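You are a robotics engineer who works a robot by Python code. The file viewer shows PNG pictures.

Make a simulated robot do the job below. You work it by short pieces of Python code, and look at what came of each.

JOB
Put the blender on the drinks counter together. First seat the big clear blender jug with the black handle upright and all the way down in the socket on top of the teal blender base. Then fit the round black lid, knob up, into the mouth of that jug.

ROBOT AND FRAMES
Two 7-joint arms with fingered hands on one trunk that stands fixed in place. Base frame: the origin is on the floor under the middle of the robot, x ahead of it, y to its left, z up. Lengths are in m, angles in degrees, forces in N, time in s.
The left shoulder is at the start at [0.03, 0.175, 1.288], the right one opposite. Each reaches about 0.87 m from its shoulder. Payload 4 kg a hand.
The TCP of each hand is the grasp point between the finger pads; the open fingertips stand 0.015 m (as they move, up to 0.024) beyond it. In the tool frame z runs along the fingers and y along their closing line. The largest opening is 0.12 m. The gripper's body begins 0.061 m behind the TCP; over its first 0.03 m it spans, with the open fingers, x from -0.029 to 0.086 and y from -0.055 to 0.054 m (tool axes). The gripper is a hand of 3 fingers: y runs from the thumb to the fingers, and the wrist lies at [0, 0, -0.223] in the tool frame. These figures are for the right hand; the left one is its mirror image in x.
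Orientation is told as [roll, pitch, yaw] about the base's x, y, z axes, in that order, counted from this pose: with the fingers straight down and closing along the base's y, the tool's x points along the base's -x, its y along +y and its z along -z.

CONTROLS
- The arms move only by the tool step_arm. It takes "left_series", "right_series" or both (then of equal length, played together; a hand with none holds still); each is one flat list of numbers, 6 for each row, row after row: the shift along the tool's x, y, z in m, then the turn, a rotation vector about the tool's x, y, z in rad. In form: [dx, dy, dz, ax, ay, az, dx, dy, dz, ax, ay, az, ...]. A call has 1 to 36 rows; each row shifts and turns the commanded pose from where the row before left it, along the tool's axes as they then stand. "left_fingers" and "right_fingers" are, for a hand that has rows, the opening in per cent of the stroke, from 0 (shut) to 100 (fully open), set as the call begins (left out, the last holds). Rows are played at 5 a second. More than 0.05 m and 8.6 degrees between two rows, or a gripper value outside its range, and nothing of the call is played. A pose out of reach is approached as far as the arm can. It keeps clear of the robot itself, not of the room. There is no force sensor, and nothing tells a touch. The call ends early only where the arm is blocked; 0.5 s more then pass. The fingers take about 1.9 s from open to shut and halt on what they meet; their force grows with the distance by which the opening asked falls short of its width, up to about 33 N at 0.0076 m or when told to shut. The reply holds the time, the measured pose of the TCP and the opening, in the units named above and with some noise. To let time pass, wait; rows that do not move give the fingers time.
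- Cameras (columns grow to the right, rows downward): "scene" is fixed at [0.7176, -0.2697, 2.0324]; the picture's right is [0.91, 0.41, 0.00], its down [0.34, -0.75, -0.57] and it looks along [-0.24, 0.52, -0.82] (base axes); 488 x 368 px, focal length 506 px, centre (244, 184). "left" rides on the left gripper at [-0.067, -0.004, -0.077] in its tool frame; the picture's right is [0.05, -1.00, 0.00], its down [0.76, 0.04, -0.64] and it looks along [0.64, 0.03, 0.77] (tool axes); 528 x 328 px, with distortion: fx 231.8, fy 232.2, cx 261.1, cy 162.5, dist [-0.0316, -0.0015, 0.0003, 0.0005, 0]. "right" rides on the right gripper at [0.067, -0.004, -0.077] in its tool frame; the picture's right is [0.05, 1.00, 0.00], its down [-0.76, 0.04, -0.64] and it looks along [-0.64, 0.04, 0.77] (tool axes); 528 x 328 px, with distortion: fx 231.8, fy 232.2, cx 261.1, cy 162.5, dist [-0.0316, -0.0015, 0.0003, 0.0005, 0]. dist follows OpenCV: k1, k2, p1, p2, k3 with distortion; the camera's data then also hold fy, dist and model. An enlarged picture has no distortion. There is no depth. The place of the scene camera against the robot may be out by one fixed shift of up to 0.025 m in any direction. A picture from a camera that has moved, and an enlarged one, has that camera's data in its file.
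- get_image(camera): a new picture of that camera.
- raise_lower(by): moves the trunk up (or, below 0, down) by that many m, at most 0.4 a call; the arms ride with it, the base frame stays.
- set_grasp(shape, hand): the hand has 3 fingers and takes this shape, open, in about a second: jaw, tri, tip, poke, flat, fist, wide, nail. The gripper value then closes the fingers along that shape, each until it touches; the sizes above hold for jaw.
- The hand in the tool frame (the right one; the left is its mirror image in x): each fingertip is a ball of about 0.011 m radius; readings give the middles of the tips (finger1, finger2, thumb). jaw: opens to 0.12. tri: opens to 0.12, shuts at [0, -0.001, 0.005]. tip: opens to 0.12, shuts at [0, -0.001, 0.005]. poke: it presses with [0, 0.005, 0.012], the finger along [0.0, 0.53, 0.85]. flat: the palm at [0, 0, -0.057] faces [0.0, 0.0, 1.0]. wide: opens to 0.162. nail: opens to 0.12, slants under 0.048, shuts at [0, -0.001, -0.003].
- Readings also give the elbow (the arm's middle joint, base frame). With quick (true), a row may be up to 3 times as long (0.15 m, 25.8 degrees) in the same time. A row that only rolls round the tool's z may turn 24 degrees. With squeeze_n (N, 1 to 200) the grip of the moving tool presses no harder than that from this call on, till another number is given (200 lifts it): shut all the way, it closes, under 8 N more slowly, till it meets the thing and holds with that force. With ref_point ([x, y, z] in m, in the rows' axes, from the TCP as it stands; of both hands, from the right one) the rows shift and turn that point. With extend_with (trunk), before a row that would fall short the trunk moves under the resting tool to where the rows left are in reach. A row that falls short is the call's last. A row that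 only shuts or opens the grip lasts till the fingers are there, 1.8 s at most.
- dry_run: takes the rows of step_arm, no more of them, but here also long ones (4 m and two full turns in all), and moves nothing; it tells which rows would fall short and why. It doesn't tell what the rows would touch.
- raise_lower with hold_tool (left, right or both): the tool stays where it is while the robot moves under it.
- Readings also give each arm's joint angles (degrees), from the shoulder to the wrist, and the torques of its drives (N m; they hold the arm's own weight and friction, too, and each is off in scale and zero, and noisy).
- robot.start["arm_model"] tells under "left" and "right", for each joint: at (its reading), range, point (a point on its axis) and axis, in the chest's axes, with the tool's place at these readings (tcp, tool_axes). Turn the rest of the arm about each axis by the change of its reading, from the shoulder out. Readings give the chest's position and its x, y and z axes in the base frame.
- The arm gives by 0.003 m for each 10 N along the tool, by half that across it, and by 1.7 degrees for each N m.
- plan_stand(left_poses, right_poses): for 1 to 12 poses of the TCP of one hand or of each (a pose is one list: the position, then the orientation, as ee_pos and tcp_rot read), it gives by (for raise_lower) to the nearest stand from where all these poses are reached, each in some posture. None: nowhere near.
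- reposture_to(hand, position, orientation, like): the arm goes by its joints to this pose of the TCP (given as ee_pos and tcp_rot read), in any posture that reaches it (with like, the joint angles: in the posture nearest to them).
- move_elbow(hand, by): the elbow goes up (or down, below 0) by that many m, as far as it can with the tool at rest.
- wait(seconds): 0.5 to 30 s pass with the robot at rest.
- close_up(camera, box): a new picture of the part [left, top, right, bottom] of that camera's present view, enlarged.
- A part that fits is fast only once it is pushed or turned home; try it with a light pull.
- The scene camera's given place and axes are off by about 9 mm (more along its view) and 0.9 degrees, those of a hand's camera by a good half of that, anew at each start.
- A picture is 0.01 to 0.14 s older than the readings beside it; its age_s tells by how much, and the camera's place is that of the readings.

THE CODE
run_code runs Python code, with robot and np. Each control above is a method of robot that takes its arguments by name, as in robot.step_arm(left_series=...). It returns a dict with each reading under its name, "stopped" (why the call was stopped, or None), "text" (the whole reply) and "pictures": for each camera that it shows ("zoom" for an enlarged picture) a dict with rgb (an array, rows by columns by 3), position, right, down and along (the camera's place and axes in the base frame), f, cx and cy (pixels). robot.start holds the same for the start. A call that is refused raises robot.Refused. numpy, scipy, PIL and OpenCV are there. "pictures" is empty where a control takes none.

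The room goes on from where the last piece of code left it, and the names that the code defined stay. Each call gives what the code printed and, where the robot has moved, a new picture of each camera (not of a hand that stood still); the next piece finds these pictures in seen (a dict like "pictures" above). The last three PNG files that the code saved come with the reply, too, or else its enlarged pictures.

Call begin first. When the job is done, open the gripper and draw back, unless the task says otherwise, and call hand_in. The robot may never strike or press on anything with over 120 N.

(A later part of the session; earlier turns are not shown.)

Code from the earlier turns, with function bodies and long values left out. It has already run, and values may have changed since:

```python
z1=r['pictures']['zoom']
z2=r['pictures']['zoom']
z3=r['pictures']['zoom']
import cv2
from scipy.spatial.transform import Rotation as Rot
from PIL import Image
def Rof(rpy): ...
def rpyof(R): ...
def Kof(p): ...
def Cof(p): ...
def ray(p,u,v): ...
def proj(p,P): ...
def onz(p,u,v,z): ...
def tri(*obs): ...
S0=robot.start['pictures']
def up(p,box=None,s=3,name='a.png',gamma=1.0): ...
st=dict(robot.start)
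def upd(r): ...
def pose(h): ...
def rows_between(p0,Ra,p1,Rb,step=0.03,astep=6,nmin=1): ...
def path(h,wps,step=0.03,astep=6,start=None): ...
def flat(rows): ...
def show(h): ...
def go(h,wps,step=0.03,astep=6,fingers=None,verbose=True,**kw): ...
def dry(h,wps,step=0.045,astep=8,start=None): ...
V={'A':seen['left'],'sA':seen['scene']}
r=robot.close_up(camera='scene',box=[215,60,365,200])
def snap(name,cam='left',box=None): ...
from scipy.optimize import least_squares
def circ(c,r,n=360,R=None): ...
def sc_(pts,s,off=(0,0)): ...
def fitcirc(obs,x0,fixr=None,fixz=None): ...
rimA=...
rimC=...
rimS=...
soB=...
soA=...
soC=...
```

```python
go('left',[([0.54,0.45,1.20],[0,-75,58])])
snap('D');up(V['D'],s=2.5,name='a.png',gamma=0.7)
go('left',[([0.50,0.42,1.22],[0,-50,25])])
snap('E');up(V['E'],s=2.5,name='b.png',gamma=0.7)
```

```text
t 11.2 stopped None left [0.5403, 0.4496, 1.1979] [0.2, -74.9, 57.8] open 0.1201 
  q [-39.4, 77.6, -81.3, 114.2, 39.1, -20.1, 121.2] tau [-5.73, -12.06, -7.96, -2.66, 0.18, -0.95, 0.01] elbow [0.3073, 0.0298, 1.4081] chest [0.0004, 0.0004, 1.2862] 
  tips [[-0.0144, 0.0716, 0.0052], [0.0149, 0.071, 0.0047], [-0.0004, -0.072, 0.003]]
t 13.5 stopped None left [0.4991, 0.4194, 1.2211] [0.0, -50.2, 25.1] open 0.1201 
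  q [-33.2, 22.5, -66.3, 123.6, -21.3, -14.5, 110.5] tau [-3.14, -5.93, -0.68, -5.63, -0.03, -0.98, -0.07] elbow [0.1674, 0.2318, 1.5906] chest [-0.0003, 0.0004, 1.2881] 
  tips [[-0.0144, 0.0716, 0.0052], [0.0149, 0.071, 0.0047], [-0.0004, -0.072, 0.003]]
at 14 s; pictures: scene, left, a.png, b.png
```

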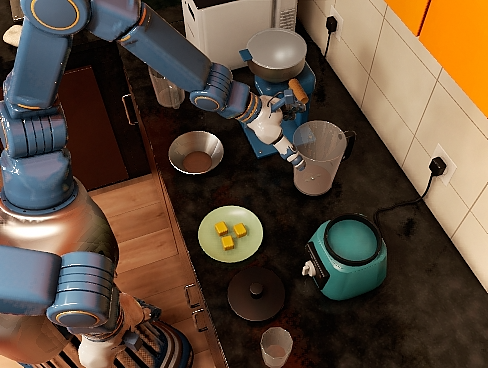

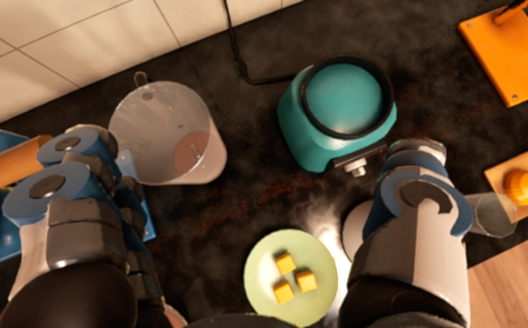

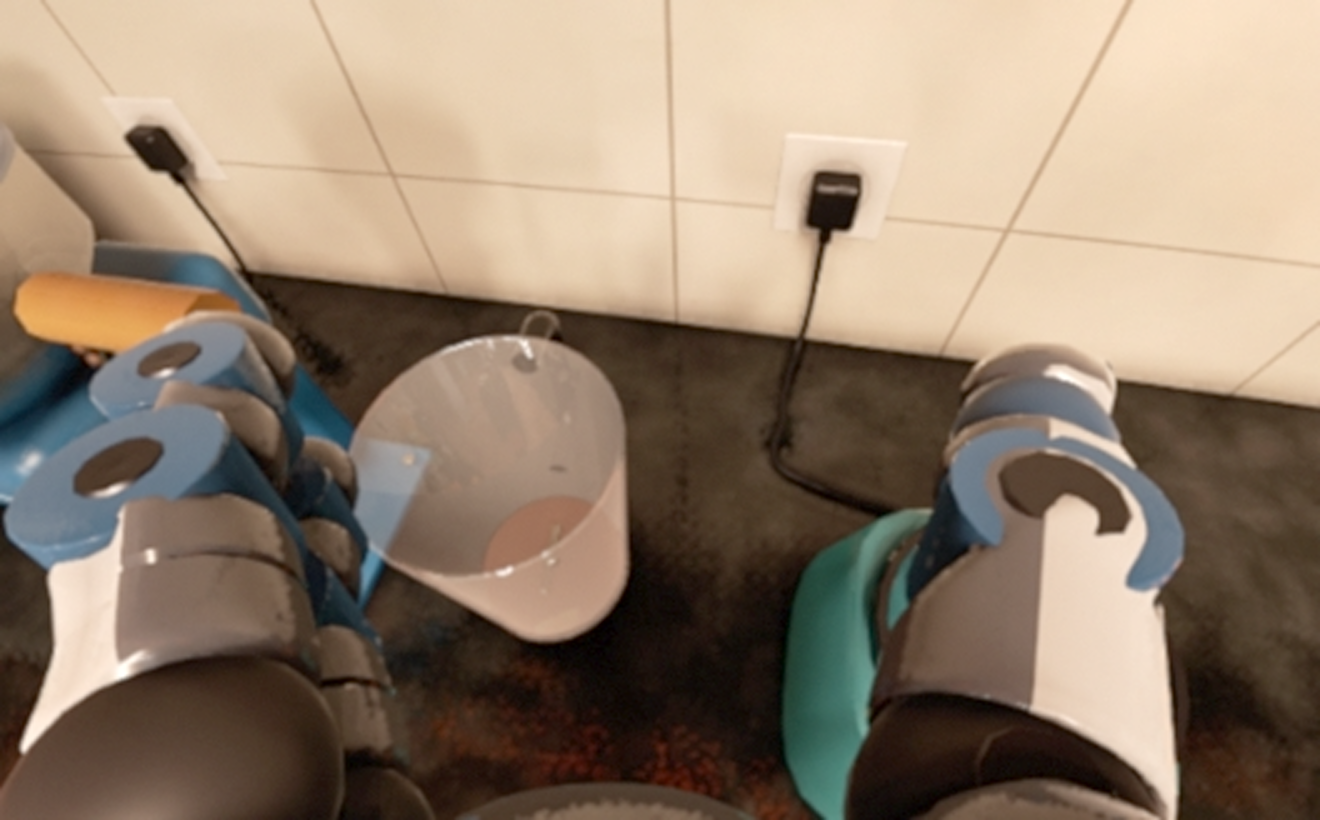

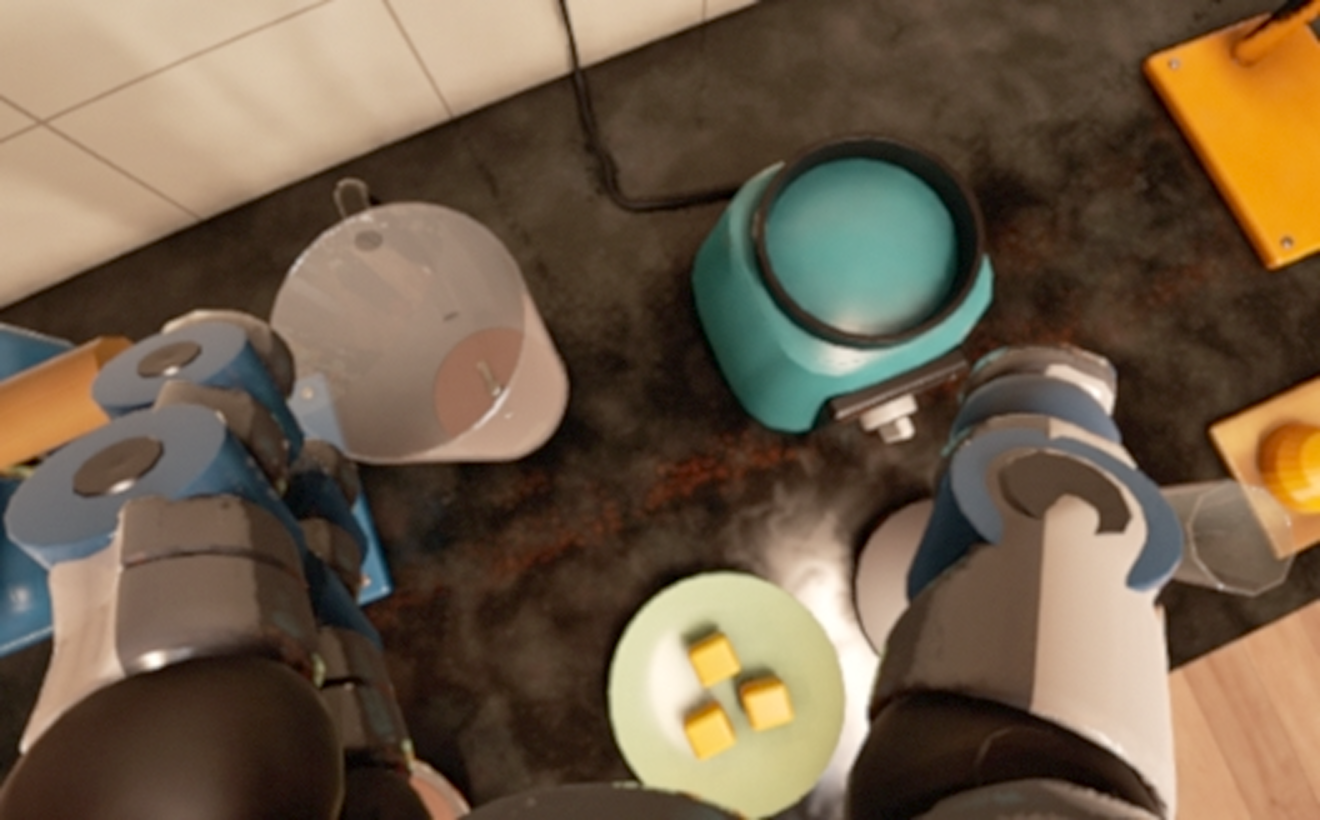

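```python
V['r0']=S0['right'];V['l0']=S0['left'];V['s0']=S0['scene'];V['z1']=z1;V['z2']=z2;V['z3']=z3
cam_of={'A':'left','Az1':'left','Az2':'left','B':'left','C':'left','D':'left','E':'left','l0':'left','r0':'right','s0':'scene','z1':'scene','z2':'scene','z3':'scene','sAz':'scene','sA':'scene'}
pose_of={'Az1':'A','Az2':'A'}
scl={'A':1,'Az1':2,'Az2':2,'B':2.5,'C':2.5,'D':2.5,'E':2.5,'r0':2.5,'s0':2.5,'z1':1,'z2':1,'z3':1,'sAz':2,'l0':1}
PT={
'T1':dict(D=(445,293),B=(75,320),E=(200,218),s0=(902,272)),
'T2':dict(D=(677,322),C=(668,219),B=(358,217),E=(452,117),Az1=(566,62),s0=(1003,423)),
'T3':dict(D=(943,357),C=(968,272),B=(633,123),E=(705,21),s0=(1128,597)),
'T4':dict(D=(1235,394),B=(890,37)),
'U1':dict(D=(392,175),C=(367,22),E=(42,122),s0=(928,187)),
'U2':dict(D=(673,198),C=(665,48),B=(242,73),s0=(1037,343)),
'U3':dict(D=(1008,230),C=(1056,95),s0=(1177,528)),
'O1':dict(B=(1147,162),E=(1174,64),r0=(717,547)),
'O2':dict(B=(1303,356),E=(1287,242),r0=(622,479)),
'S1':dict(Az1=(239,444),C=(350,328),D=(409,459),E=(310,393),z1=(178,124)),
'S2':dict(A=(164,234),E=(364,581),z1=(12,173)),
'c1':dict(E=(713,658),s0=(600,571),A=(322,301)),
'c2':dict(E=(766,703),s0=(569,603)),
'c3':dict(E=(709,731),s0=(553,567)),
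'blade':dict(Az1=(571,485),C=(479,435),E=(496,390),z1=(187,261),r0=(1302,210)),
'hroot':dict(Az1=(451,150),C=(443,167),D=(524,363),E=(368,240),z1=(278,122)),
'dial':dict(B=(843,598),E=(900,432),r0=(937,283),z2=(121,229)),
'knob':dict(z3=(232,145),r0=(867,170)),
'crank':dict(sAz=(563,215),Az1=(68,120)),
}
CI={'rim':dict(Az1=[(246,320),(262,240),(310,168),(390,112),(510,84),(600,100),(680,150),(728,220),(737,280),(720,350),(670,425),(590,482),(480,507),(400,497),(320,465),(265,400)],
 C=[(180,275),(200,220),(260,168),(330,137),(400,125),(500,145),(527,195),(505,250),(450,298),(380,335),(310,348),(190,305)],
 z1=[(121,135),(135,97),(165,75),(200,69),(245,76),(280,100),(299,140),(290,172),(260,196),(220,205),(175,198),(140,175)],
 D=[(352,440),(380,392),(440,350),(510,335),(580,355),(620,405),(624,450),(600,505),(550,552),(490,574),(420,570)],
 E=[(272,320),(295,262),(350,217),(415,202),(480,225),(520,275),(525,335),(505,390),(450,440),(390,461)]),
'sock':dict(B=[(636,350),(650,295),(700,250),(775,231),(850,250),(905,300),(927,365),(910,435),(860,480),(790,497),(720,480),(660,425)],
 Az2=[(353,230),(375,155),(440,100),(540,78),(650,100),(750,165),(808,250),(820,310),(790,390),(720,440),(660,455),(365,290),(400,355)],
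 C=[(820,490),(845,420),(900,380),(960,364),(1130,415),(1200,480),(1245,570),(1245,660),(1200,725),(830,560),(870,640)],
 E=[(753,225),(770,180),(810,146),(860,133),(920,150),(965,190),(986,245),(970,300),(925,338),(870,348),(810,330),(768,280)],
 z2=[(180,120),(195,82),(230,61),(265,55),(310,66),(345,100),(357,140),(345,178),(310,203),(270,208),(225,195),(192,162)])}
def corr(p,m):
    q=dict(p);C=Cof(p);q['position']=np.array(p['position'])+C.T@m[:3]
    C2=(C.T@Rot.from_rotvec(m[3:]).as_matrix()).T
    q['right'],q['down'],q['along']=C2;return q
def BA(PT,CI,ci0):
    views=sorted({pose_of.get(v,v) for d in list(PT.values())+list(CI.values()) for v in d if cam_of[v]!='scene'})
    pn=list(PT);cn=list(CI)
    P0=[tri(*[(V[v],*sc_(uv,scl[v])) for v,uv in PT[n].items()])[0] for n in pn]
    x0=np.r_[np.zeros(18+6*len(views)),np.ravel(P0),np.ravel([ci0[c] for c in cn])]
    def unpack(x):
        M=dict(left=x[:6],right=x[6:12],scene=x[12:18]);o=18
        N={v:x[o+6*i:o+6*i+6] for i,v in enumerate(views)};o+=6*len(views)
        P={n:x[o+3*i:o+3*i+3] for i,n in enumerate(pn)};o+=3*len(pn)
        Cc={n:x[o+4*i:o+4*i+4] for i,n in enumerate(cn)}
        W={}
        for v in scl:
            W[v]=corr(V[v],M[cam_of[v]]+N.get(pose_of.get(v,v),0))
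        return M,N,P,Cc,W
    def res(x):
        M,N,P,Cc,W=unpack(x);r=[]
        r+=list(M['left']/np.r_[[.004]*3,[.008]*3])+list(M['right']/np.r_[[.004]*3,[.008]*3])+list(M['scene']/np.r_[[.018]*3,[.014]*3])
        for v in views:r+=list(N[v]/np.r_[[.001]*3,[.002]*3])
        for n in pn:
            for v,uv in PT[n].items():
                f0=505 if cam_of[v]=='scene' else 232
                r+=list((proj(W[v],P[n])[0]-sc_(uv,scl[v]))/(W[v]['f']/f0*0.6))
        for n in cn:
            c=Cc[n]
            for v,pts in CI[n].items():
                f0=505 if cam_of[v]=='scene' else 232
                for uv in sc_(pts,scl[v]):
                    Q=onz(W[v],*uv,c[2]);r.append((np.hypot(*(Q-c[:3])[:2])-c[3])/(np.linalg.norm(Q-W[v]['position'])/f0*0.8))
        return np.array(r)
    s=least_squares(res,x0,loss='soft_l1');print('rms',np.sqrt(np.mean(s.fun**2)))
    return unpack(s.x)
ci0={'rim':[.513,.574,1.048,.068],'sock':[.672,.368,1.005,.066]}
M,N,P,Cc,W=BA(PT,CI,ci0)
for k,v in M.items():print(k,v[:3],np.degrees(v[3:]))
for k,v in P.items():print(k,v,[ (w,np.round(proj(W[w],v)[0]-sc_(uv,scl[w]),1).tolist()) for w,uv in PT[k].items()])
print(Cc)
```

```text
rms 0.6677965056633205
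left [ 0.0033 -0.0015 -0.0004] [-0.5179  0.1485  0.1014]
right [0.0034 0.0007 0.0025] [-0.2354  0.0221 -0.4112]
scene [-0.0207 -0.0162  0.0146] [ 0.2591 -0.3138 -0.0339]
T1 [0.555  0.917  0.8479] [('D', [0.6, -0.1]), ('B', [-0.4, 0.2]), ('E', [-0.1, 0.3]), ('s0', [0.5, 0.4])]
T2 [0.7308 0.7307 0.8551] [('D', [-0.2, -0.1]), ('C', [0.5, -0.1]), ('B', [0.2, 0.3]), ('E', [0.4, 0.2]), ('Az1', [-0.9, -0.4]), ('s0', [-0.0, -0.5])]
T3 [0.9084 0.5538 0.8553] [('D', [-0.8, -0.7]), ('C', [-0.1, -0.1]), ('B', [0.9, -0.2]), ('E', [-0.0, -0.2]), ('s0', [-0.8, 1.1])]
T4 [1.0626 0.3767 0.8749] [('D', [0.2, -0.2]), ('B', [-0.1, 0.2])]
U1 [0.5555 0.9161 0.9932] [('D', [0.1, -0.2]), ('C', [0.2, 0.3]), ('E', [-0.3, -0.2]), ('s0', [-0.7, 0.4])]
U2 [0.7314 0.7311 0.9978] [('D', [0.3, 0.1]), ('C', [-0.2, 0.1]), ('B', [0.1, -0.1]), ('s0', [-0.0, -0.7])]
U3 [0.9106 0.5562 0.9963] [('D', [-0.2, 0.1]), ('C', [0.2, 0.1]), ('s0', [0.1, -0.3])]
O1 [1.0052 0.153  0.8774] [('B', [-0.2, 0.3]), ('E', [0.1, -0.1]), ('r0', [-0.0, 0.3])]
O2 [0.88   0.0257 0.876 ] [('B', [0.2, -0.2]), ('E', [-0.1, -0.0]), ('r0', [0.1, -0.6])]
S1 [0.4534 0.7208 0.8706] [('Az1', [1.1, 0.0]), ('C', [0.1, 0.2]), ('D', [-0.2, 0.2]), ('E', [-0.8, -0.3]), ('z1', [0.1, -0.3])]
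S2 [0.3389 0.6077 0.8692] [('A', [0.1, -0.3]), ('E', [-0.0, 0.1]), ('z1', [-1.5, -0.1])]
c1 [0.3973 0.3424 0.8792] [('E', [-1.3, 0.0]), ('s0', [0.4, 0.3]), ('A', [0.3, 0.2])]
c2 [0.3848 0.2942 0.8809] [('E', [-0.1, 0.3]), ('s0', [0.5, 0.2])]
c3 [0.3517 0.3246 0.883 ] [('E', [-0.1, 0.3]), ('s0', [0.6, 0.3])]
blade [0.5155 0.5701 0.8867] [('Az1', [0.8, 0.3]), ('C', [-0.3, -0.4]), ('E', [-0.0, -0.3]), ('z1', [0.1, -0.6]), ('r0', [-0.3, -0.5])]
hroot [0.5559 0.6227 1.0264] [('Az1', [-0.4, -0.2]), ('C', [-0.3, 0.1]), ('D', [0.3, -0.1]), ('E', [0.2, 0.2]), ('z1', [0.9, 0.5])]
dial [0.5967 0.2813 0.909 ] [('B', [0.2, -0.3]), ('E', [-0.7, 0.6]), ('r0', [0.5, 1.3]), ('z2', [-1.9, 7.0])]
knob [0.5087 0.195  0.9082] [('z3', [0.1, -0.2]), ('r0', [-0.0, -0.0])]
crank [0.4593 0.5781 1.1583] [('sAz', [-0.0, -0.3]), ('Az1', [0.0, 0.0])]
{'rim': array([0.5155, 0.5718, 1.0473, 0.0674]), 'sock': array([0.675 , 0.3633, 1.0052, 0.066 ])}
at 14 s; pictures: none, as the robot has not moved
```

```python
def fc(obs,x0,**k): return fitcirc([(W[v],sc_(p,scl[v])) for v,p in obs.items()],x0,**k)
print('sock inner top',fc({'Az2':[(370,230),(388,165),(450,110),(540,94),(645,114),(740,178),(795,258),(802,315),(775,382),(712,427),(385,295),(420,355)]},[.675,.363,1.005,.06],fixz=1.0052))
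print('sock floor',fc({'Az2':[(385,185),(440,147),(510,136),(600,152),(680,203),(728,265),(739,320),(722,375),(680,415)],'B':[(655,350),(675,302),(725,268),(775,260),(840,280),(885,330),(895,380),(880,430)],'z2':[(195,105),(225,83),(265,76),(305,88),(335,120),(342,150)],'E':[(768,225),(790,183),(830,160),(875,160),(925,187),(953,235),(950,275)]},[.675,.363,.98,.06]))
print('jug floor inner',fc({'Az1':[(458,495),(470,447),(510,405),(570,386),(630,397),(662,420)],'z1':[(130,255),(150,226),(185,216),(220,226),(245,255)],'E':[(433,400),(445,355),(480,331),(515,330),(445,438)],'D':[(484,565),(500,525),(540,499),(580,500)]},[.515,.571,.88,.05]))
print('jug foot',fc({'Az1':[(520,602),(575,613),(635,595),(680,550),(694,515)],'C':[(425,512),(470,524),(520,508),(558,470),(570,430)],'E':[(510,460),(550,435),(568,395)],'D':[(530,638),(570,638),(610,612),(628,575)],'z1':[(128,290),(150,312),(185,320),(220,314),(243,293)]},[.515,.571,.87,.055]))
print('lid',fc({'z3':[(136,160),(150,112),(190,80),(232,73),(280,85),(318,122),(329,170),(312,218),(270,247),(225,253),(175,235),(145,200)],'r0':[(767,165),(785,105),(830,65),(875,54),(925,72),(953,120),(940,180),(895,230),(845,246),(795,228)]},[.51,.195,.88,.07]))
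print('knob',fc({'z3':[(211,145),(232,125),(254,145),(232,165)],'r0':[(846,172),(868,149),(888,170),(866,193)]},[.51,.195,.9,.015]))
def overlay(p,curves,name,s=2,gamma=0.6,box=None):
    im=(255*(p['rgb']/255.)**gamma).astype(np.uint8);off=np.zeros(2)
    if box: im=im[box[1]:box[3],box[0]:box[2]];off=np.array(box[:2])
    im=cv2.resize(im,None,fx=s,fy=s,interpolation=cv2.INTER_CUBIC)
    cols=[(0,255,0),(255,0,0),(0,128,255),(255,255,0),(255,0,255),(0,255,255)]
    for i,c in enumerate(curves):
        c=np.atleast_2d(c)
        for u,v in (proj(p,c)-off+0.5)*s-0.5:
            if abs(u)<5000 and abs(v)<5000: cv2.circle(im,(int(round(u)),int(round(v))),1 if len(c)>8 else 3,cols[i%6],-1)
    Image.fromarray(im).save(name)
up(z1,s=2.5,name='a.png',gamma=0.45);up(z3,s=2.5,name='b.png',gamma=0.45)
```

```text
sock inner top (array([0.6749, 0.3631, 1.0013, 0.0609]), np.float64(0.0004923109448824124))
sock floor (array([0.6769, 0.3646, 0.9878, 0.0576]), np.float64(0.0008851072981337034))
jug floor inner (array([0.5159, 0.5735, 0.8767, 0.0511]), np.float64(0.0012450989906923004))
jug foot (array([0.5153, 0.5696, 0.8766, 0.0539]), np.float64(0.0007797422052166324))
lid (array([0.5091, 0.1959, 0.8804, 0.0699]), np.float64(0.0008844302133800305))
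knob (array([0.5092, 0.1946, 0.9098, 0.0153]), np.float64(0.000340135632259792))
at 14 s; pictures: a.png, b.png
```

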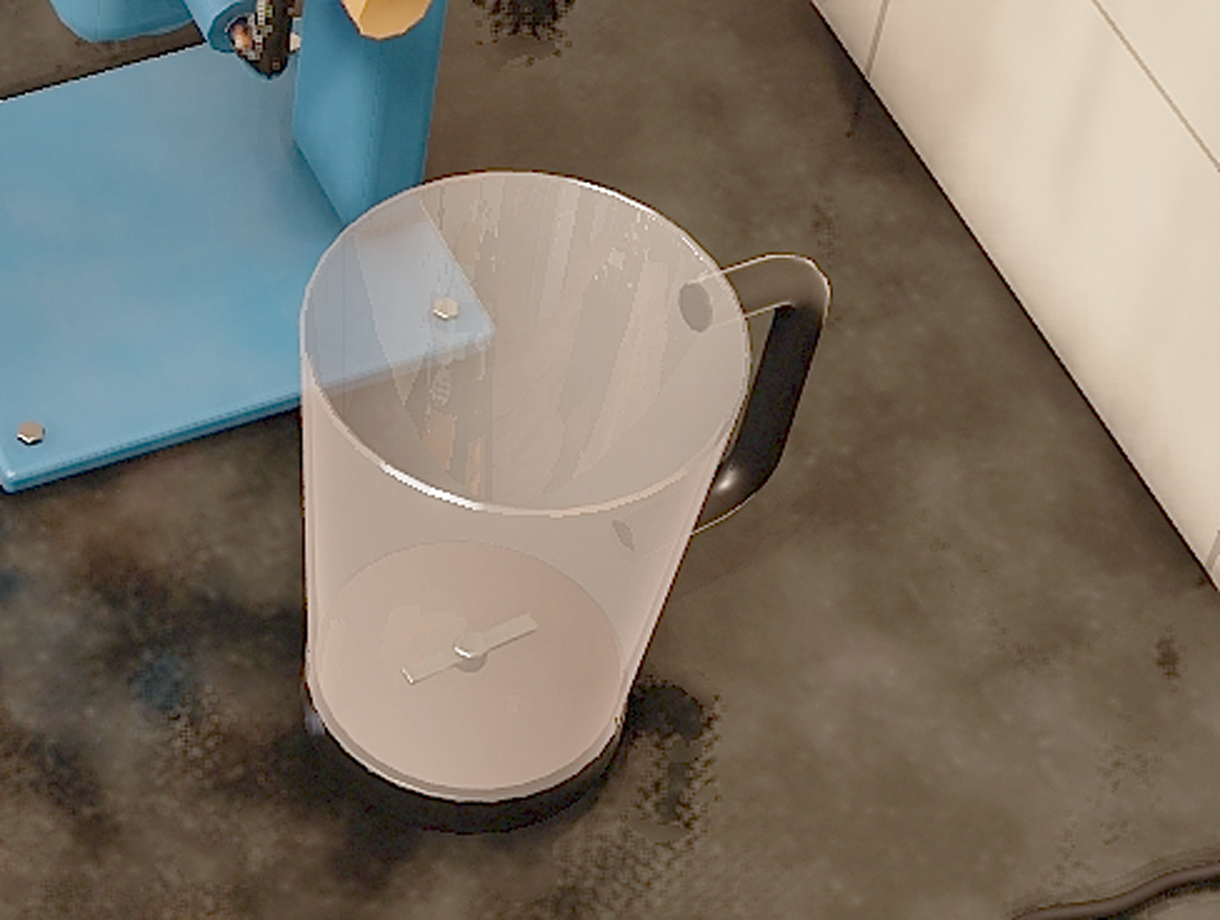

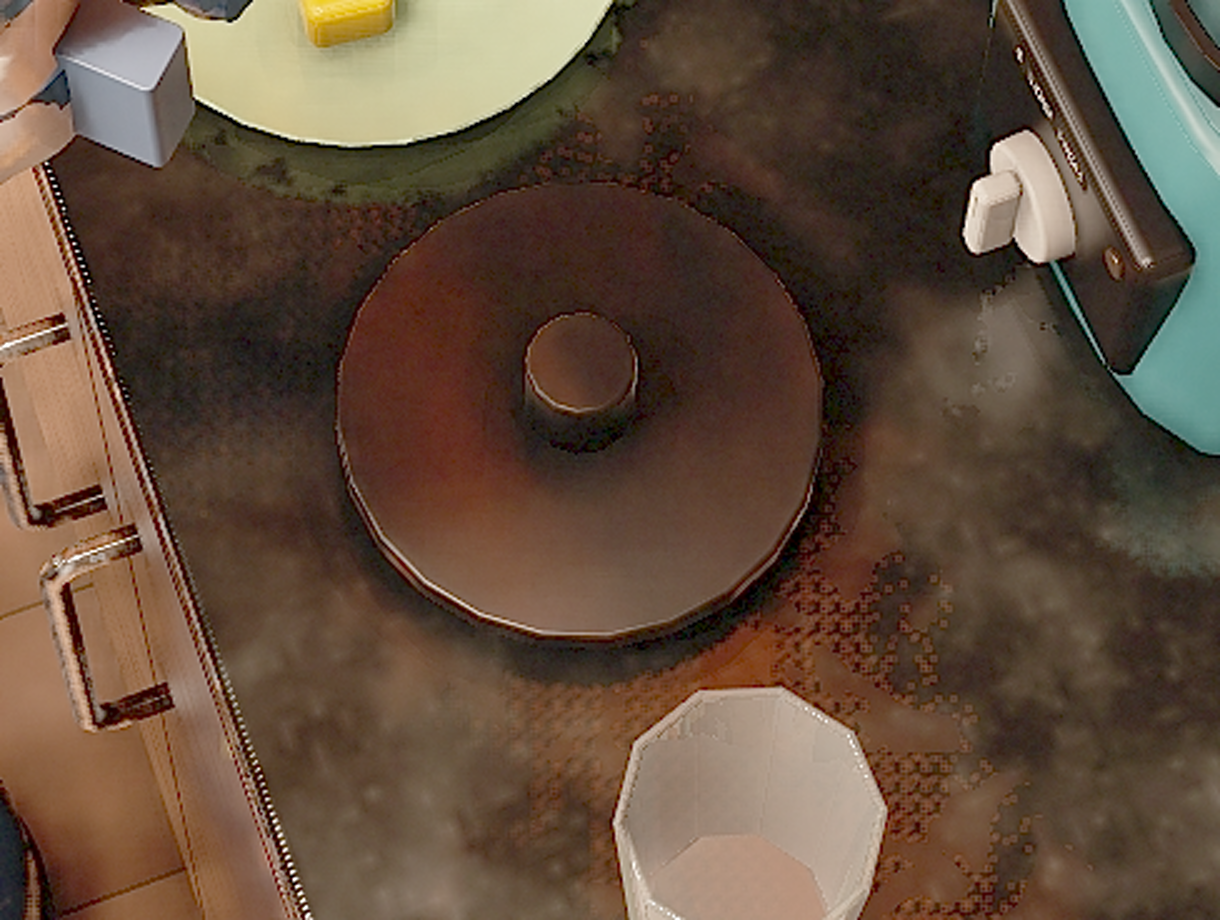

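```python
def cw(p,cam): return corr(p,M[cam])
tp=np.array([0.58,0.33,1.24]);rx=tp-W['s0']['position'];rx/=np.linalg.norm(rx)
zt=np.array([1,0.25,0.]);zt-=rx*(zt@rx);zt/=np.linalg.norm(zt)
Rv=np.c_[rx,np.cross(zt,rx),zt];print(rpyof(Rv))
r=dry('left',[(tp,Rv)]);print({k:v for k,v in r.items() if k not in('pictures','text')})
go('left',[(tp,Rv)])
upd(robot.set_grasp(shape='wide',hand='left'));show('left')
def handview(name):
    p,R=pose('left');c=proj(W['s0'],p-0.04*R[:,2])[0]
    z=cw(robot.close_up(camera='scene',box=[int(c[0]-75),int(c[1]-62),int(c[0]+75),int(c[1]+62)])['pictures']['zoom'],'scene')
    g=[]
    for y in np.arange(-0.1,0.101,0.02):
        for zz in np.arange(-0.08,0.041,0.02): g.append(p+R@np.array([0,y,zz]))
    a=np.linspace(0,2*np.pi,120)
    cc=[p+R@np.array([0,0.061*np.cos(t),0.008+0.061*np.sin(t)]) for t in a]
    overlay(z,[np.array(g),np.array(cc),np.array([p+R@np.array(t) for t in st['left_fingertips']])],name,s=2.5,gamma=0.7)
    return z
hz1=handview('a.png')
upd(robot.step_arm(left_series=[0]*6,left_fingers=75));show('left')
hz2=handview('b.png')
```

```text
[ 92.7663 -52.8285 -79.4339]
8 every row is in reach
left fingertips at the last pose, as now bent (base frame): [[0.573, 0.378, 1.295], [0.57, 0.395, 1.271], [0.597, 0.275, 1.197]]
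{'stopped': None, 'every row is in reach': '', 'left fingertips at the last pose, as now bent (base frame)': [[0.573, 0.378, 1.295], [0.57, 0.395, 1.271], [0.597, 0.275, 1.197]]}
t 16.4 stopped None left [0.5793, 0.331, 1.2389] [92.5, -52.8, -79.2] open 0.1201 
  q [-34.0, 62.3, -68.6, 126.3, 2.5, -77.9, 88.4] tau [-4.72, -11.7, -4.91, -2.92, 0.56, -0.97, 0.04] elbow [0.2983, 0.0928, 1.4702] chest [-0.0, 0.0001, 1.2876] 
  tips [[-0.0144, 0.0716, 0.0052], [0.0149, 0.071, 0.0047], [-0.0004, -0.072, 0.003]]
t 17.3 stopped None left [0.5793, 0.3311, 1.2388] [92.5, -52.9, -79.1] open 0.1584 
  q [-34.0, 62.3, -68.7, 126.3, 2.4, -77.9, 88.4] tau [-5.31, -11.79, -5.09, -2.95, 0.67, -0.96, -0.02] elbow [0.2961, 0.0929, 1.4716] chest [0.0001, 0.0001, 1.2876] 
  tips [[-0.0142, 0.0881, -0.008], [0.0149, 0.0892, -0.0077], [0.0006, -0.091, -0.0112]]
t 18.6 stopped None left [0.5792, 0.3311, 1.2388] [92.5, -52.9, -79.1] open 0.1176 
  q [-34.0, 62.3, -68.7, 126.3, 2.4, -77.9, 88.4] tau [-4.85, -11.82, -5.16, -3.11, 0.63, -0.96, -0.03] elbow [0.2961, 0.0929, 1.4716] chest [-0.0, 0.0001, 1.2876] 
  tips [[-0.015, 0.0706, 0.0045], [0.015, 0.0698, 0.0053], [0.0003, -0.0727, 0.0033]]
at 19 s; pictures: scene, left, a.png, b.png
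```

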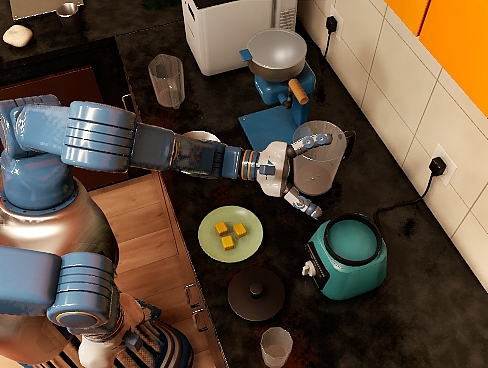

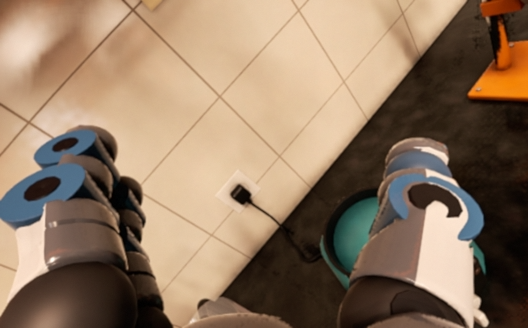

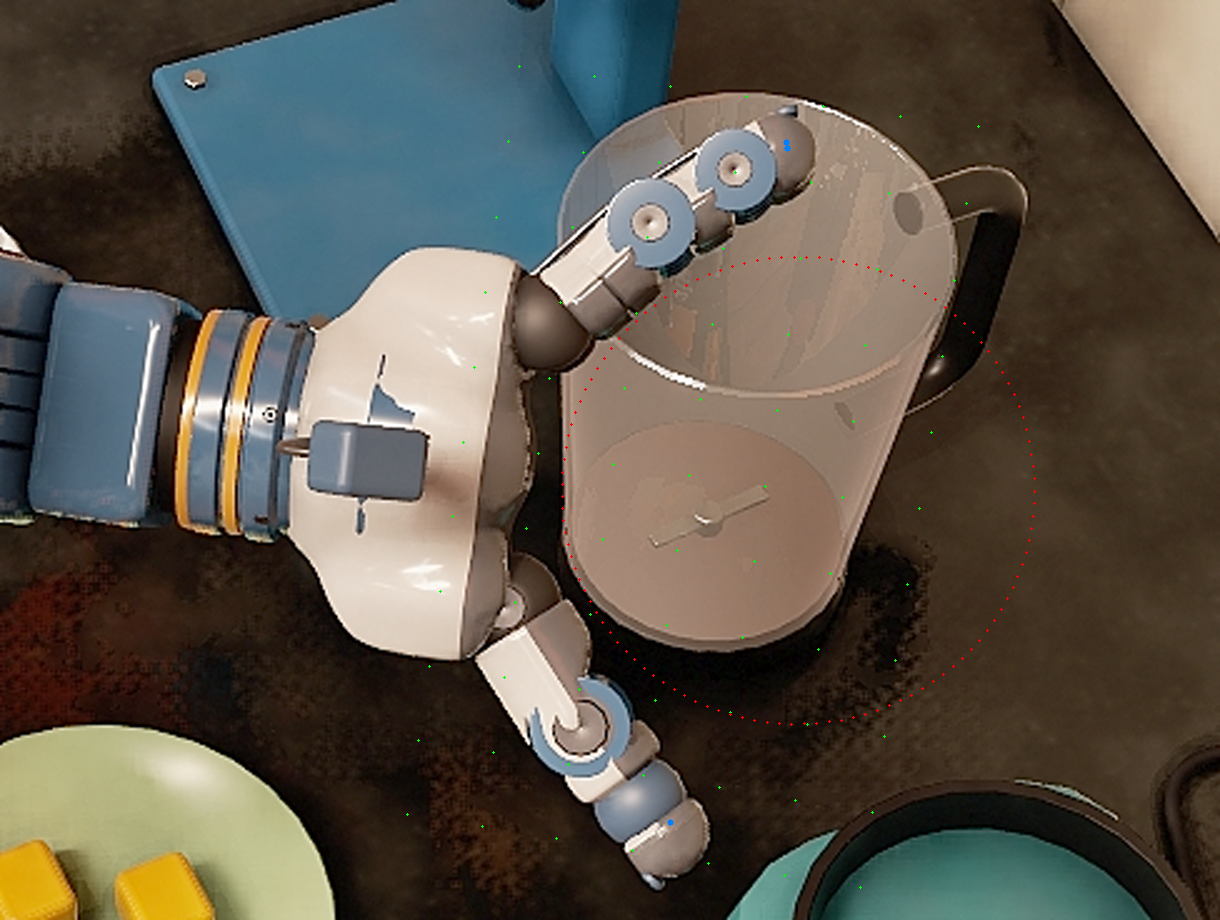

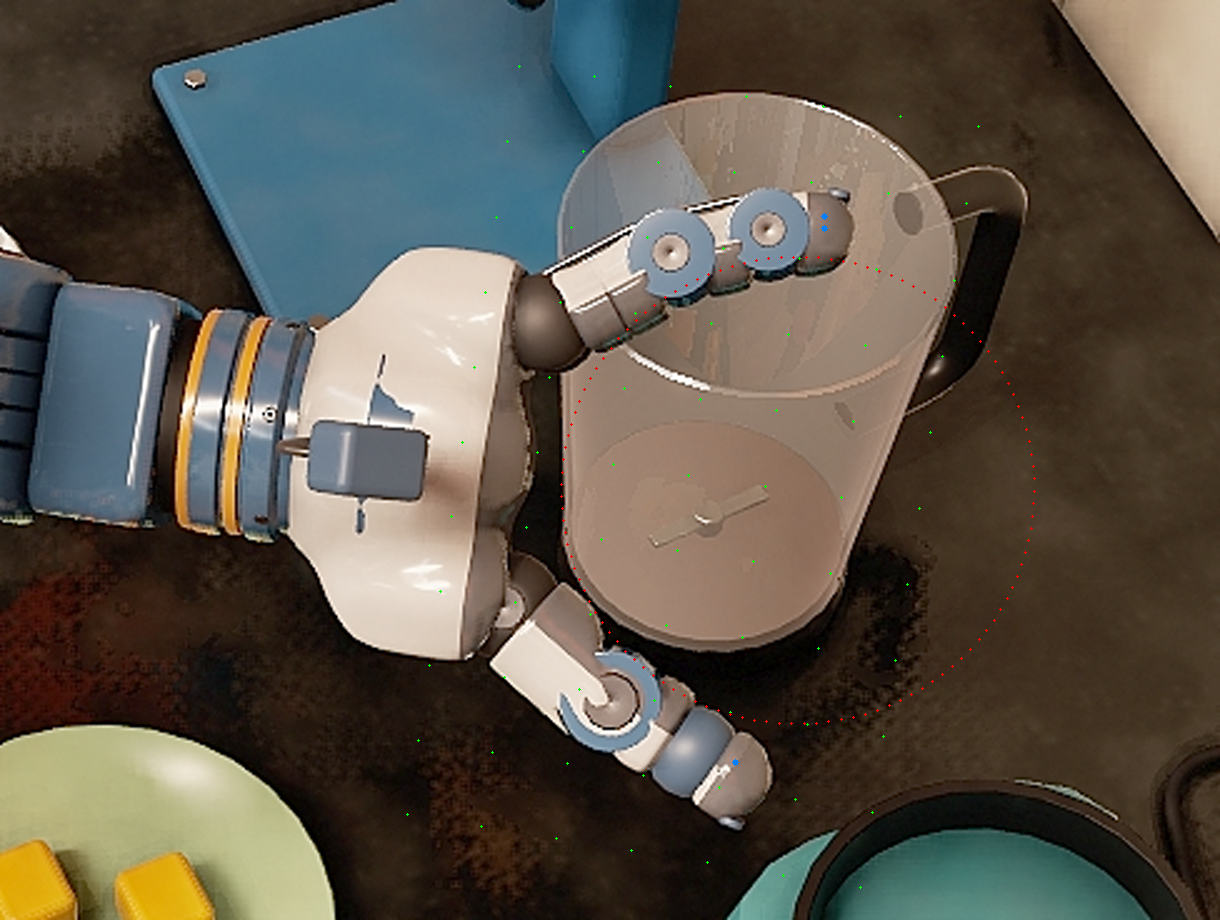

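```python
upd(robot.set_grasp(shape='jaw',hand='left'))
upd(robot.step_arm(left_series=[0]*6,left_fingers=3));show('left')
def handview(name):
    p,R=pose('left');c=proj(W['s0'],p-0.035*R[:,2])[0]
    z=cw(robot.close_up(camera='scene',box=[int(c[0]-48),int(c[1]-38),int(c[0]+48),int(c[1]+38)])['pictures']['zoom'],'scene')
    # rectify to the tool's y-z plane: 8 px per mm
    ys=np.arange(0.06,-0.06,-0.000125);zs=np.arange(-0.10,0.04,0.000125)
    Z,Y=np.meshgrid(zs,ys);Q=p+Y.reshape(-1,1)*R[:,1]+Z.reshape(-1,1)*R[:,2]
    q=(Q-z['position'])@Cof(z).T;u=z['f']*q[:,0]/q[:,2]+z['cx'];v=z['f']*q[:,1]/q[:,2]+z['cy']
    im=cv2.remap((255*(z['rgb']/255.)**0.7).astype(np.uint8),u.reshape(Z.shape).astype('f4'),v.reshape(Z.shape).astype('f4'),cv2.INTER_CUBIC)
    for y in np.arange(-0.05,0.051,0.01):
        for zz in np.arange(-0.09,0.031,0.01): cv2.circle(im,(int((zz+0.1)*8000),int((0.06-y)*8000)),4 if abs(y)+abs(zz)<1e-6 else 2,(0,255,0),-1)
    for t in st['left_fingertips']: cv2.circle(im,(int((t[2]+0.1)*8000),int((0.06-t[1])*8000)),88,(255,0,0),1)
    Image.fromarray(im).save(name);return z
hz3=handview('a.png')
upd(robot.step_arm(left_series=[0]*6,left_fingers=35));show('left')
hz4=handview('b.png')
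```

```text
t 24.4 stopped None left [0.5792, 0.3311, 1.2388] [92.5, -52.9, -79.1] open 0.0057 
  q [-34.0, 62.3, -68.7, 126.3, 2.4, -77.9, 88.4] tau [-4.8, -11.62, -4.98, -3.08, 0.62, -0.97, 0.0] elbow [0.2961, 0.0929, 1.4716] chest [-0.0, 0.0001, 1.2876] 
  tips [[-0.0154, 0.0114, 0.0031], [0.0146, 0.0113, 0.0026], [-0.0003, -0.0089, 0.0012]]
t 25.5 stopped None left [0.5792, 0.3311, 1.2388] [92.5, -52.9, -79.1] open 0.0416 
  q [-34.0, 62.3, -68.7, 126.3, 2.4, -77.9, 88.4] tau [-5.17, -11.84, -5.17, -3.11, 0.61, -0.98, -0.06] elbow [0.2961, 0.0929, 1.4716] chest [-0.0, 0.0001, 1.2876] 
  tips [[-0.015, 0.0308, 0.0036], [0.0155, 0.0299, 0.0047], [-0.0006, -0.0331, 0.0027]]
at 25 s; pictures: scene, left, a.png, b.png
```

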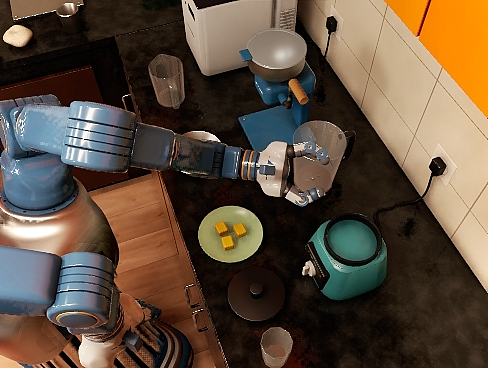

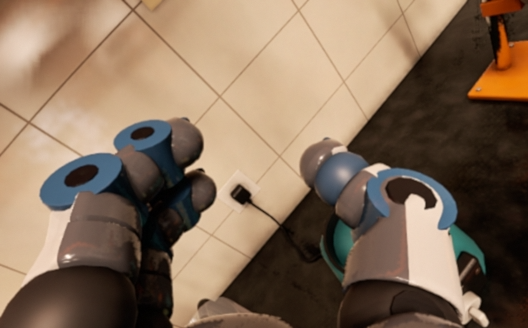

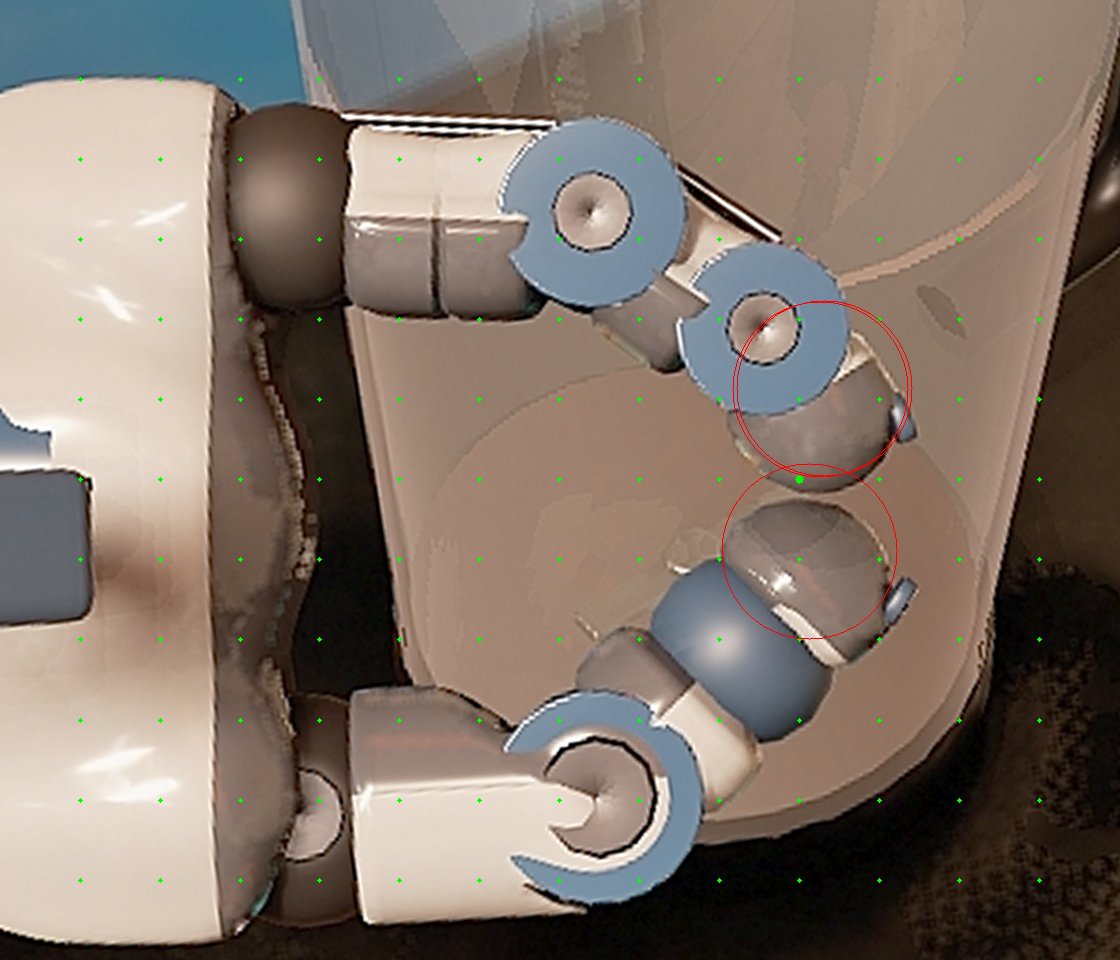

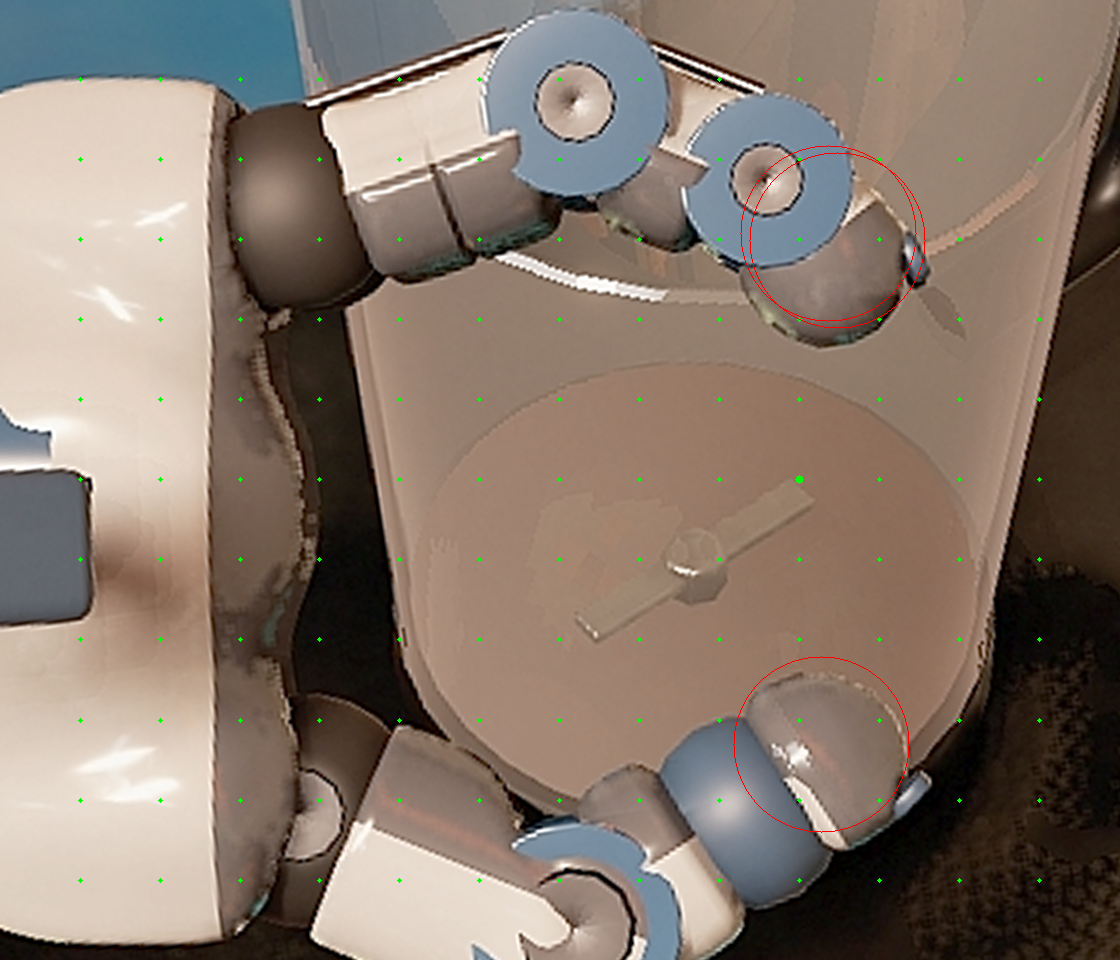

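```python
def Rhook(psi,th):
    ps,t=np.radians([psi,th]);f=np.array([np.cos(ps),np.sin(ps),0]);u=np.array([0,0,1.]);l=np.cross(u,f)
    return np.c_[l,f*np.cos(t)+u*np.sin(t),f*np.sin(t)-u*np.cos(t)]
def fdir(psi): return np.array([np.cos(np.radians(psi)),np.sin(np.radians(psi)),0])
U=np.array([0,0,1.])
JC=np.array([0.5155,0.5715,0]);SC=np.array([0.675,0.3633,0])
Rg=Rhook(55,28);f=fdir(55)
G=JC-0.0625*f+0.995*U
print(G,rpyof(Rg))
pre=G-0.05*f+0.11*U
wps=[([0.52,0.40,1.20],Rg),(pre,Rg)]
dry('left',wps+[(G,Rg),(G+[0.04,-0.05,0.02],Rg),(G+[0.04,-0.05,0.18],Rg),(SC-0.0625*fdir(35)+1.17*U,Rhook(35,28))])
go('left',wps[:1],fingers=42)
```

```text
[0.4797 0.5203 0.995 ] [ 28.   0. -35.]
27 every row is in reach
left fingertips at the last pose, as now bent (base frame): [[0.659, 0.332, 1.182], [0.641, 0.356, 1.182], [0.603, 0.311, 1.153]]
t 28.5 stopped None left [0.5217, 0.3992, 1.2013] [28.2, -0.2, -35.2] open 0.0502 
  q [-11.6, 26.1, -31.1, 100.5, -42.2, 34.7, 69.1] tau [-5.1, -11.57, -0.27, -6.06, -0.44, -0.3, -0.01] elbow [0.2047, 0.2546, 1.5613] chest [-0.0, -0.0, 1.288] 
  tips [[-0.0146, 0.0364, 0.0045], [0.0146, 0.0362, 0.0054], [0.0, -0.0373, 0.0031]]
at 28 s; pictures: scene, left
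```

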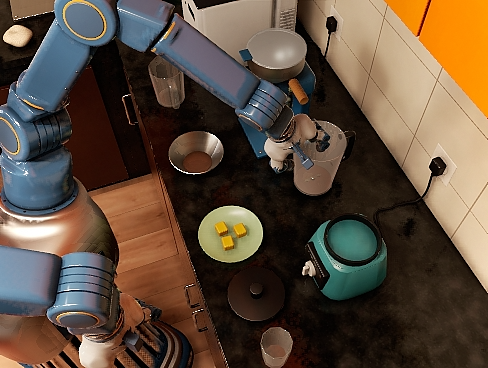

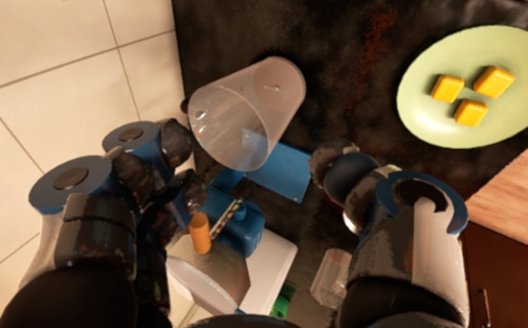

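```python
def jugcurves(c,R=np.eye(3)):
    c=np.array(c,float)
    return [circ(c+R[:,2]*0.192,0.0674,120,R),circ(c+R[:,2]*0.0215,0.0539,120,R)]
def sockcurves(): return [circ(SC+1.0052*U,0.066,120),circ(SC+1.0052*U,0.060,120)]
def pic(cam,box=None):
    r=robot.get_image(camera=cam) if box is None else robot.close_up(camera=cam,box=[int(b) for b in box])
    p=r['pictures'][cam if box is None else 'zoom'];q=cw(p,cam);q['raw']={k:v for k,v in p.items() if k!='rgb'};return q
wr=[([0.52,-0.02,1.20],[0,-25,40]),([0.60,0.08,1.12],[0,-42,80])]
r=dry('right',wr)
if 'every row' in r['text']: go('right',wr)
F=pic('left',[150,40,350,280]);overlay(F,jugcurves(JC+.855*U)+[P['crank']],'a.png',s=2.5)
Fr=pic('right');overlay(Fr,jugcurves(JC+.855*U)+[P['crank']]+sockcurves(),'b.png',s=2.5)
```

```text
12 every row is in reach
right fingertips at the last pose, as now bent (base frame): [[0.53, 0.084, 1.105], [0.534, 0.106, 1.125], [0.672, 0.069, 1.116]]
t 32.2 stopped None right [0.5992, 0.0797, 1.1184] [0.2, -41.9, 79.9] open 0.12 
  q [11.6, 66.1, 40.4, 73.9, -25.3, 39.4, -147.9] tau [-4.89, -19.8, 8.91, -1.92, 0.63, -0.36, 0.05] elbow [0.3443, -0.251, 1.3782] chest [-0.0004, -0.0, 1.288] 
  tips [[0.0155, 0.0693, 0.0057], [-0.0146, 0.0697, 0.0047], [-0.0004, -0.0724, 0.0034]]
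at 32 s; pictures: scene, right, a.png, b.png
```

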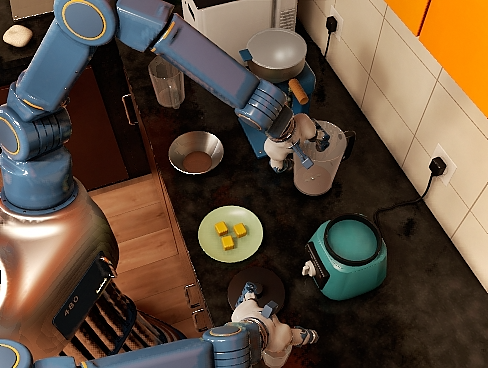

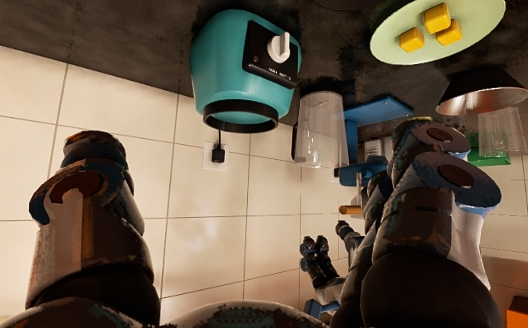

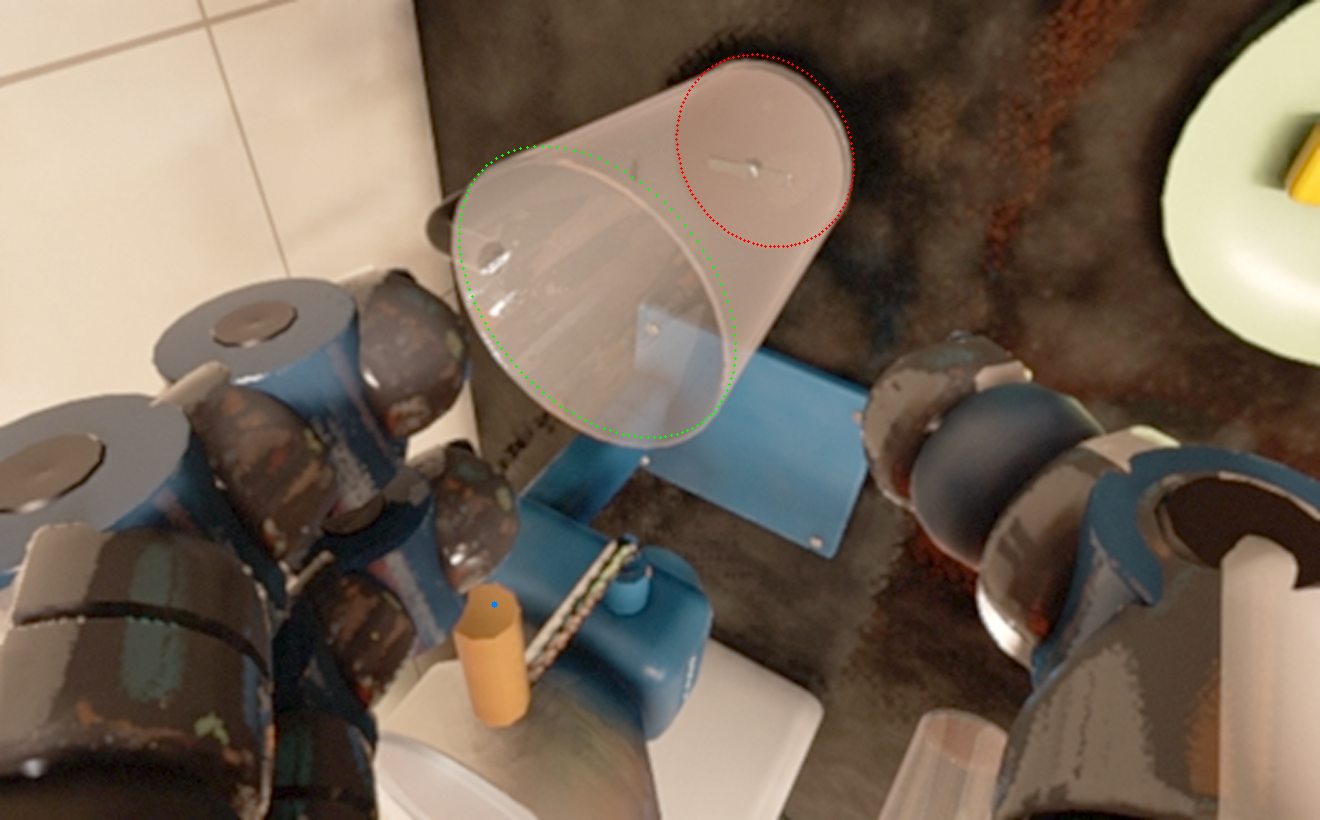

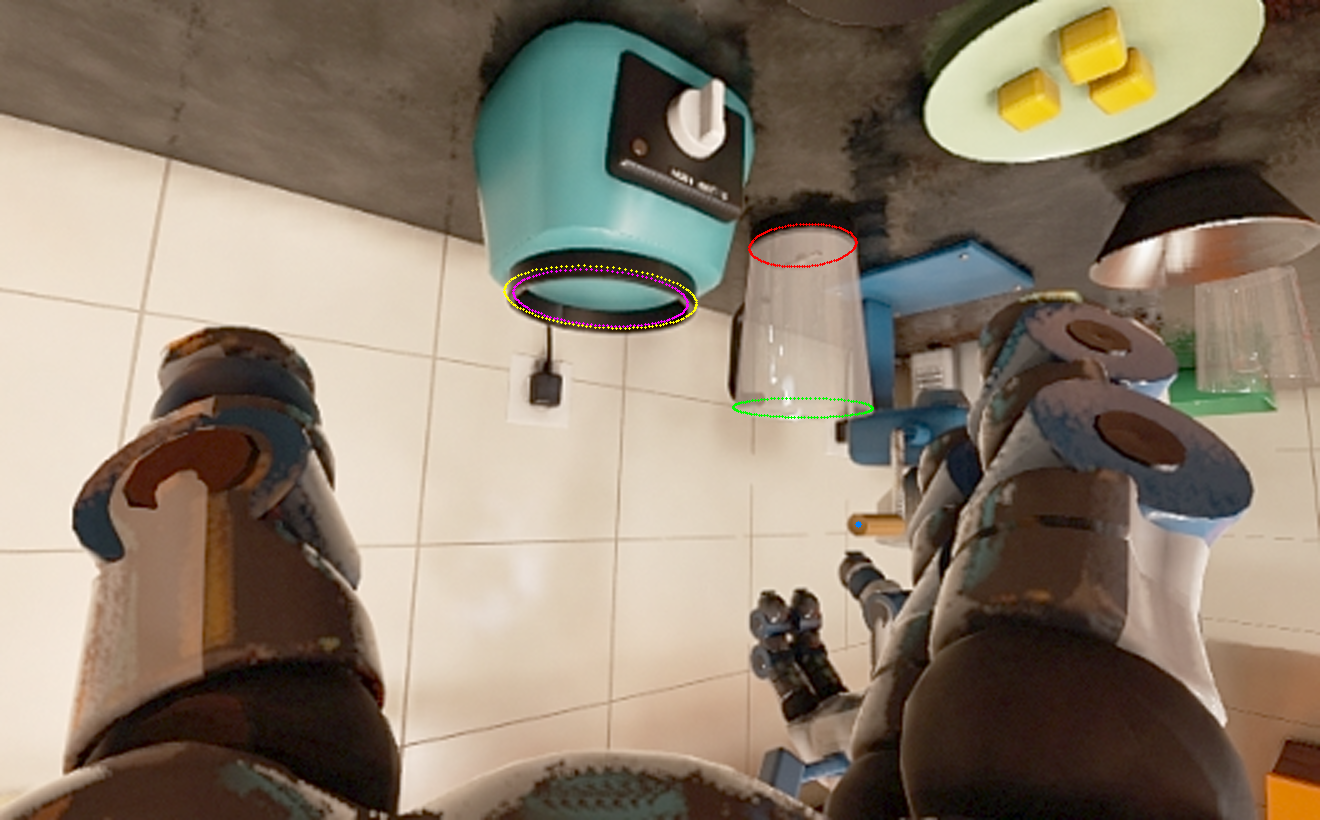

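```python
Fz=pic('right',[185,60,385,230]);up(Fz,s=3,name='a.png',gamma=0.6)
Fl=pic('left',[170,45,320,185]);up(Fl,s=3,name='b.png',gamma=0.7)
print(Fz['rgb'].shape,Fl['rgb'].shape)
```

```text
(328, 528, 3) (328, 528, 3)
at 32 s; pictures: a.png, b.png
```

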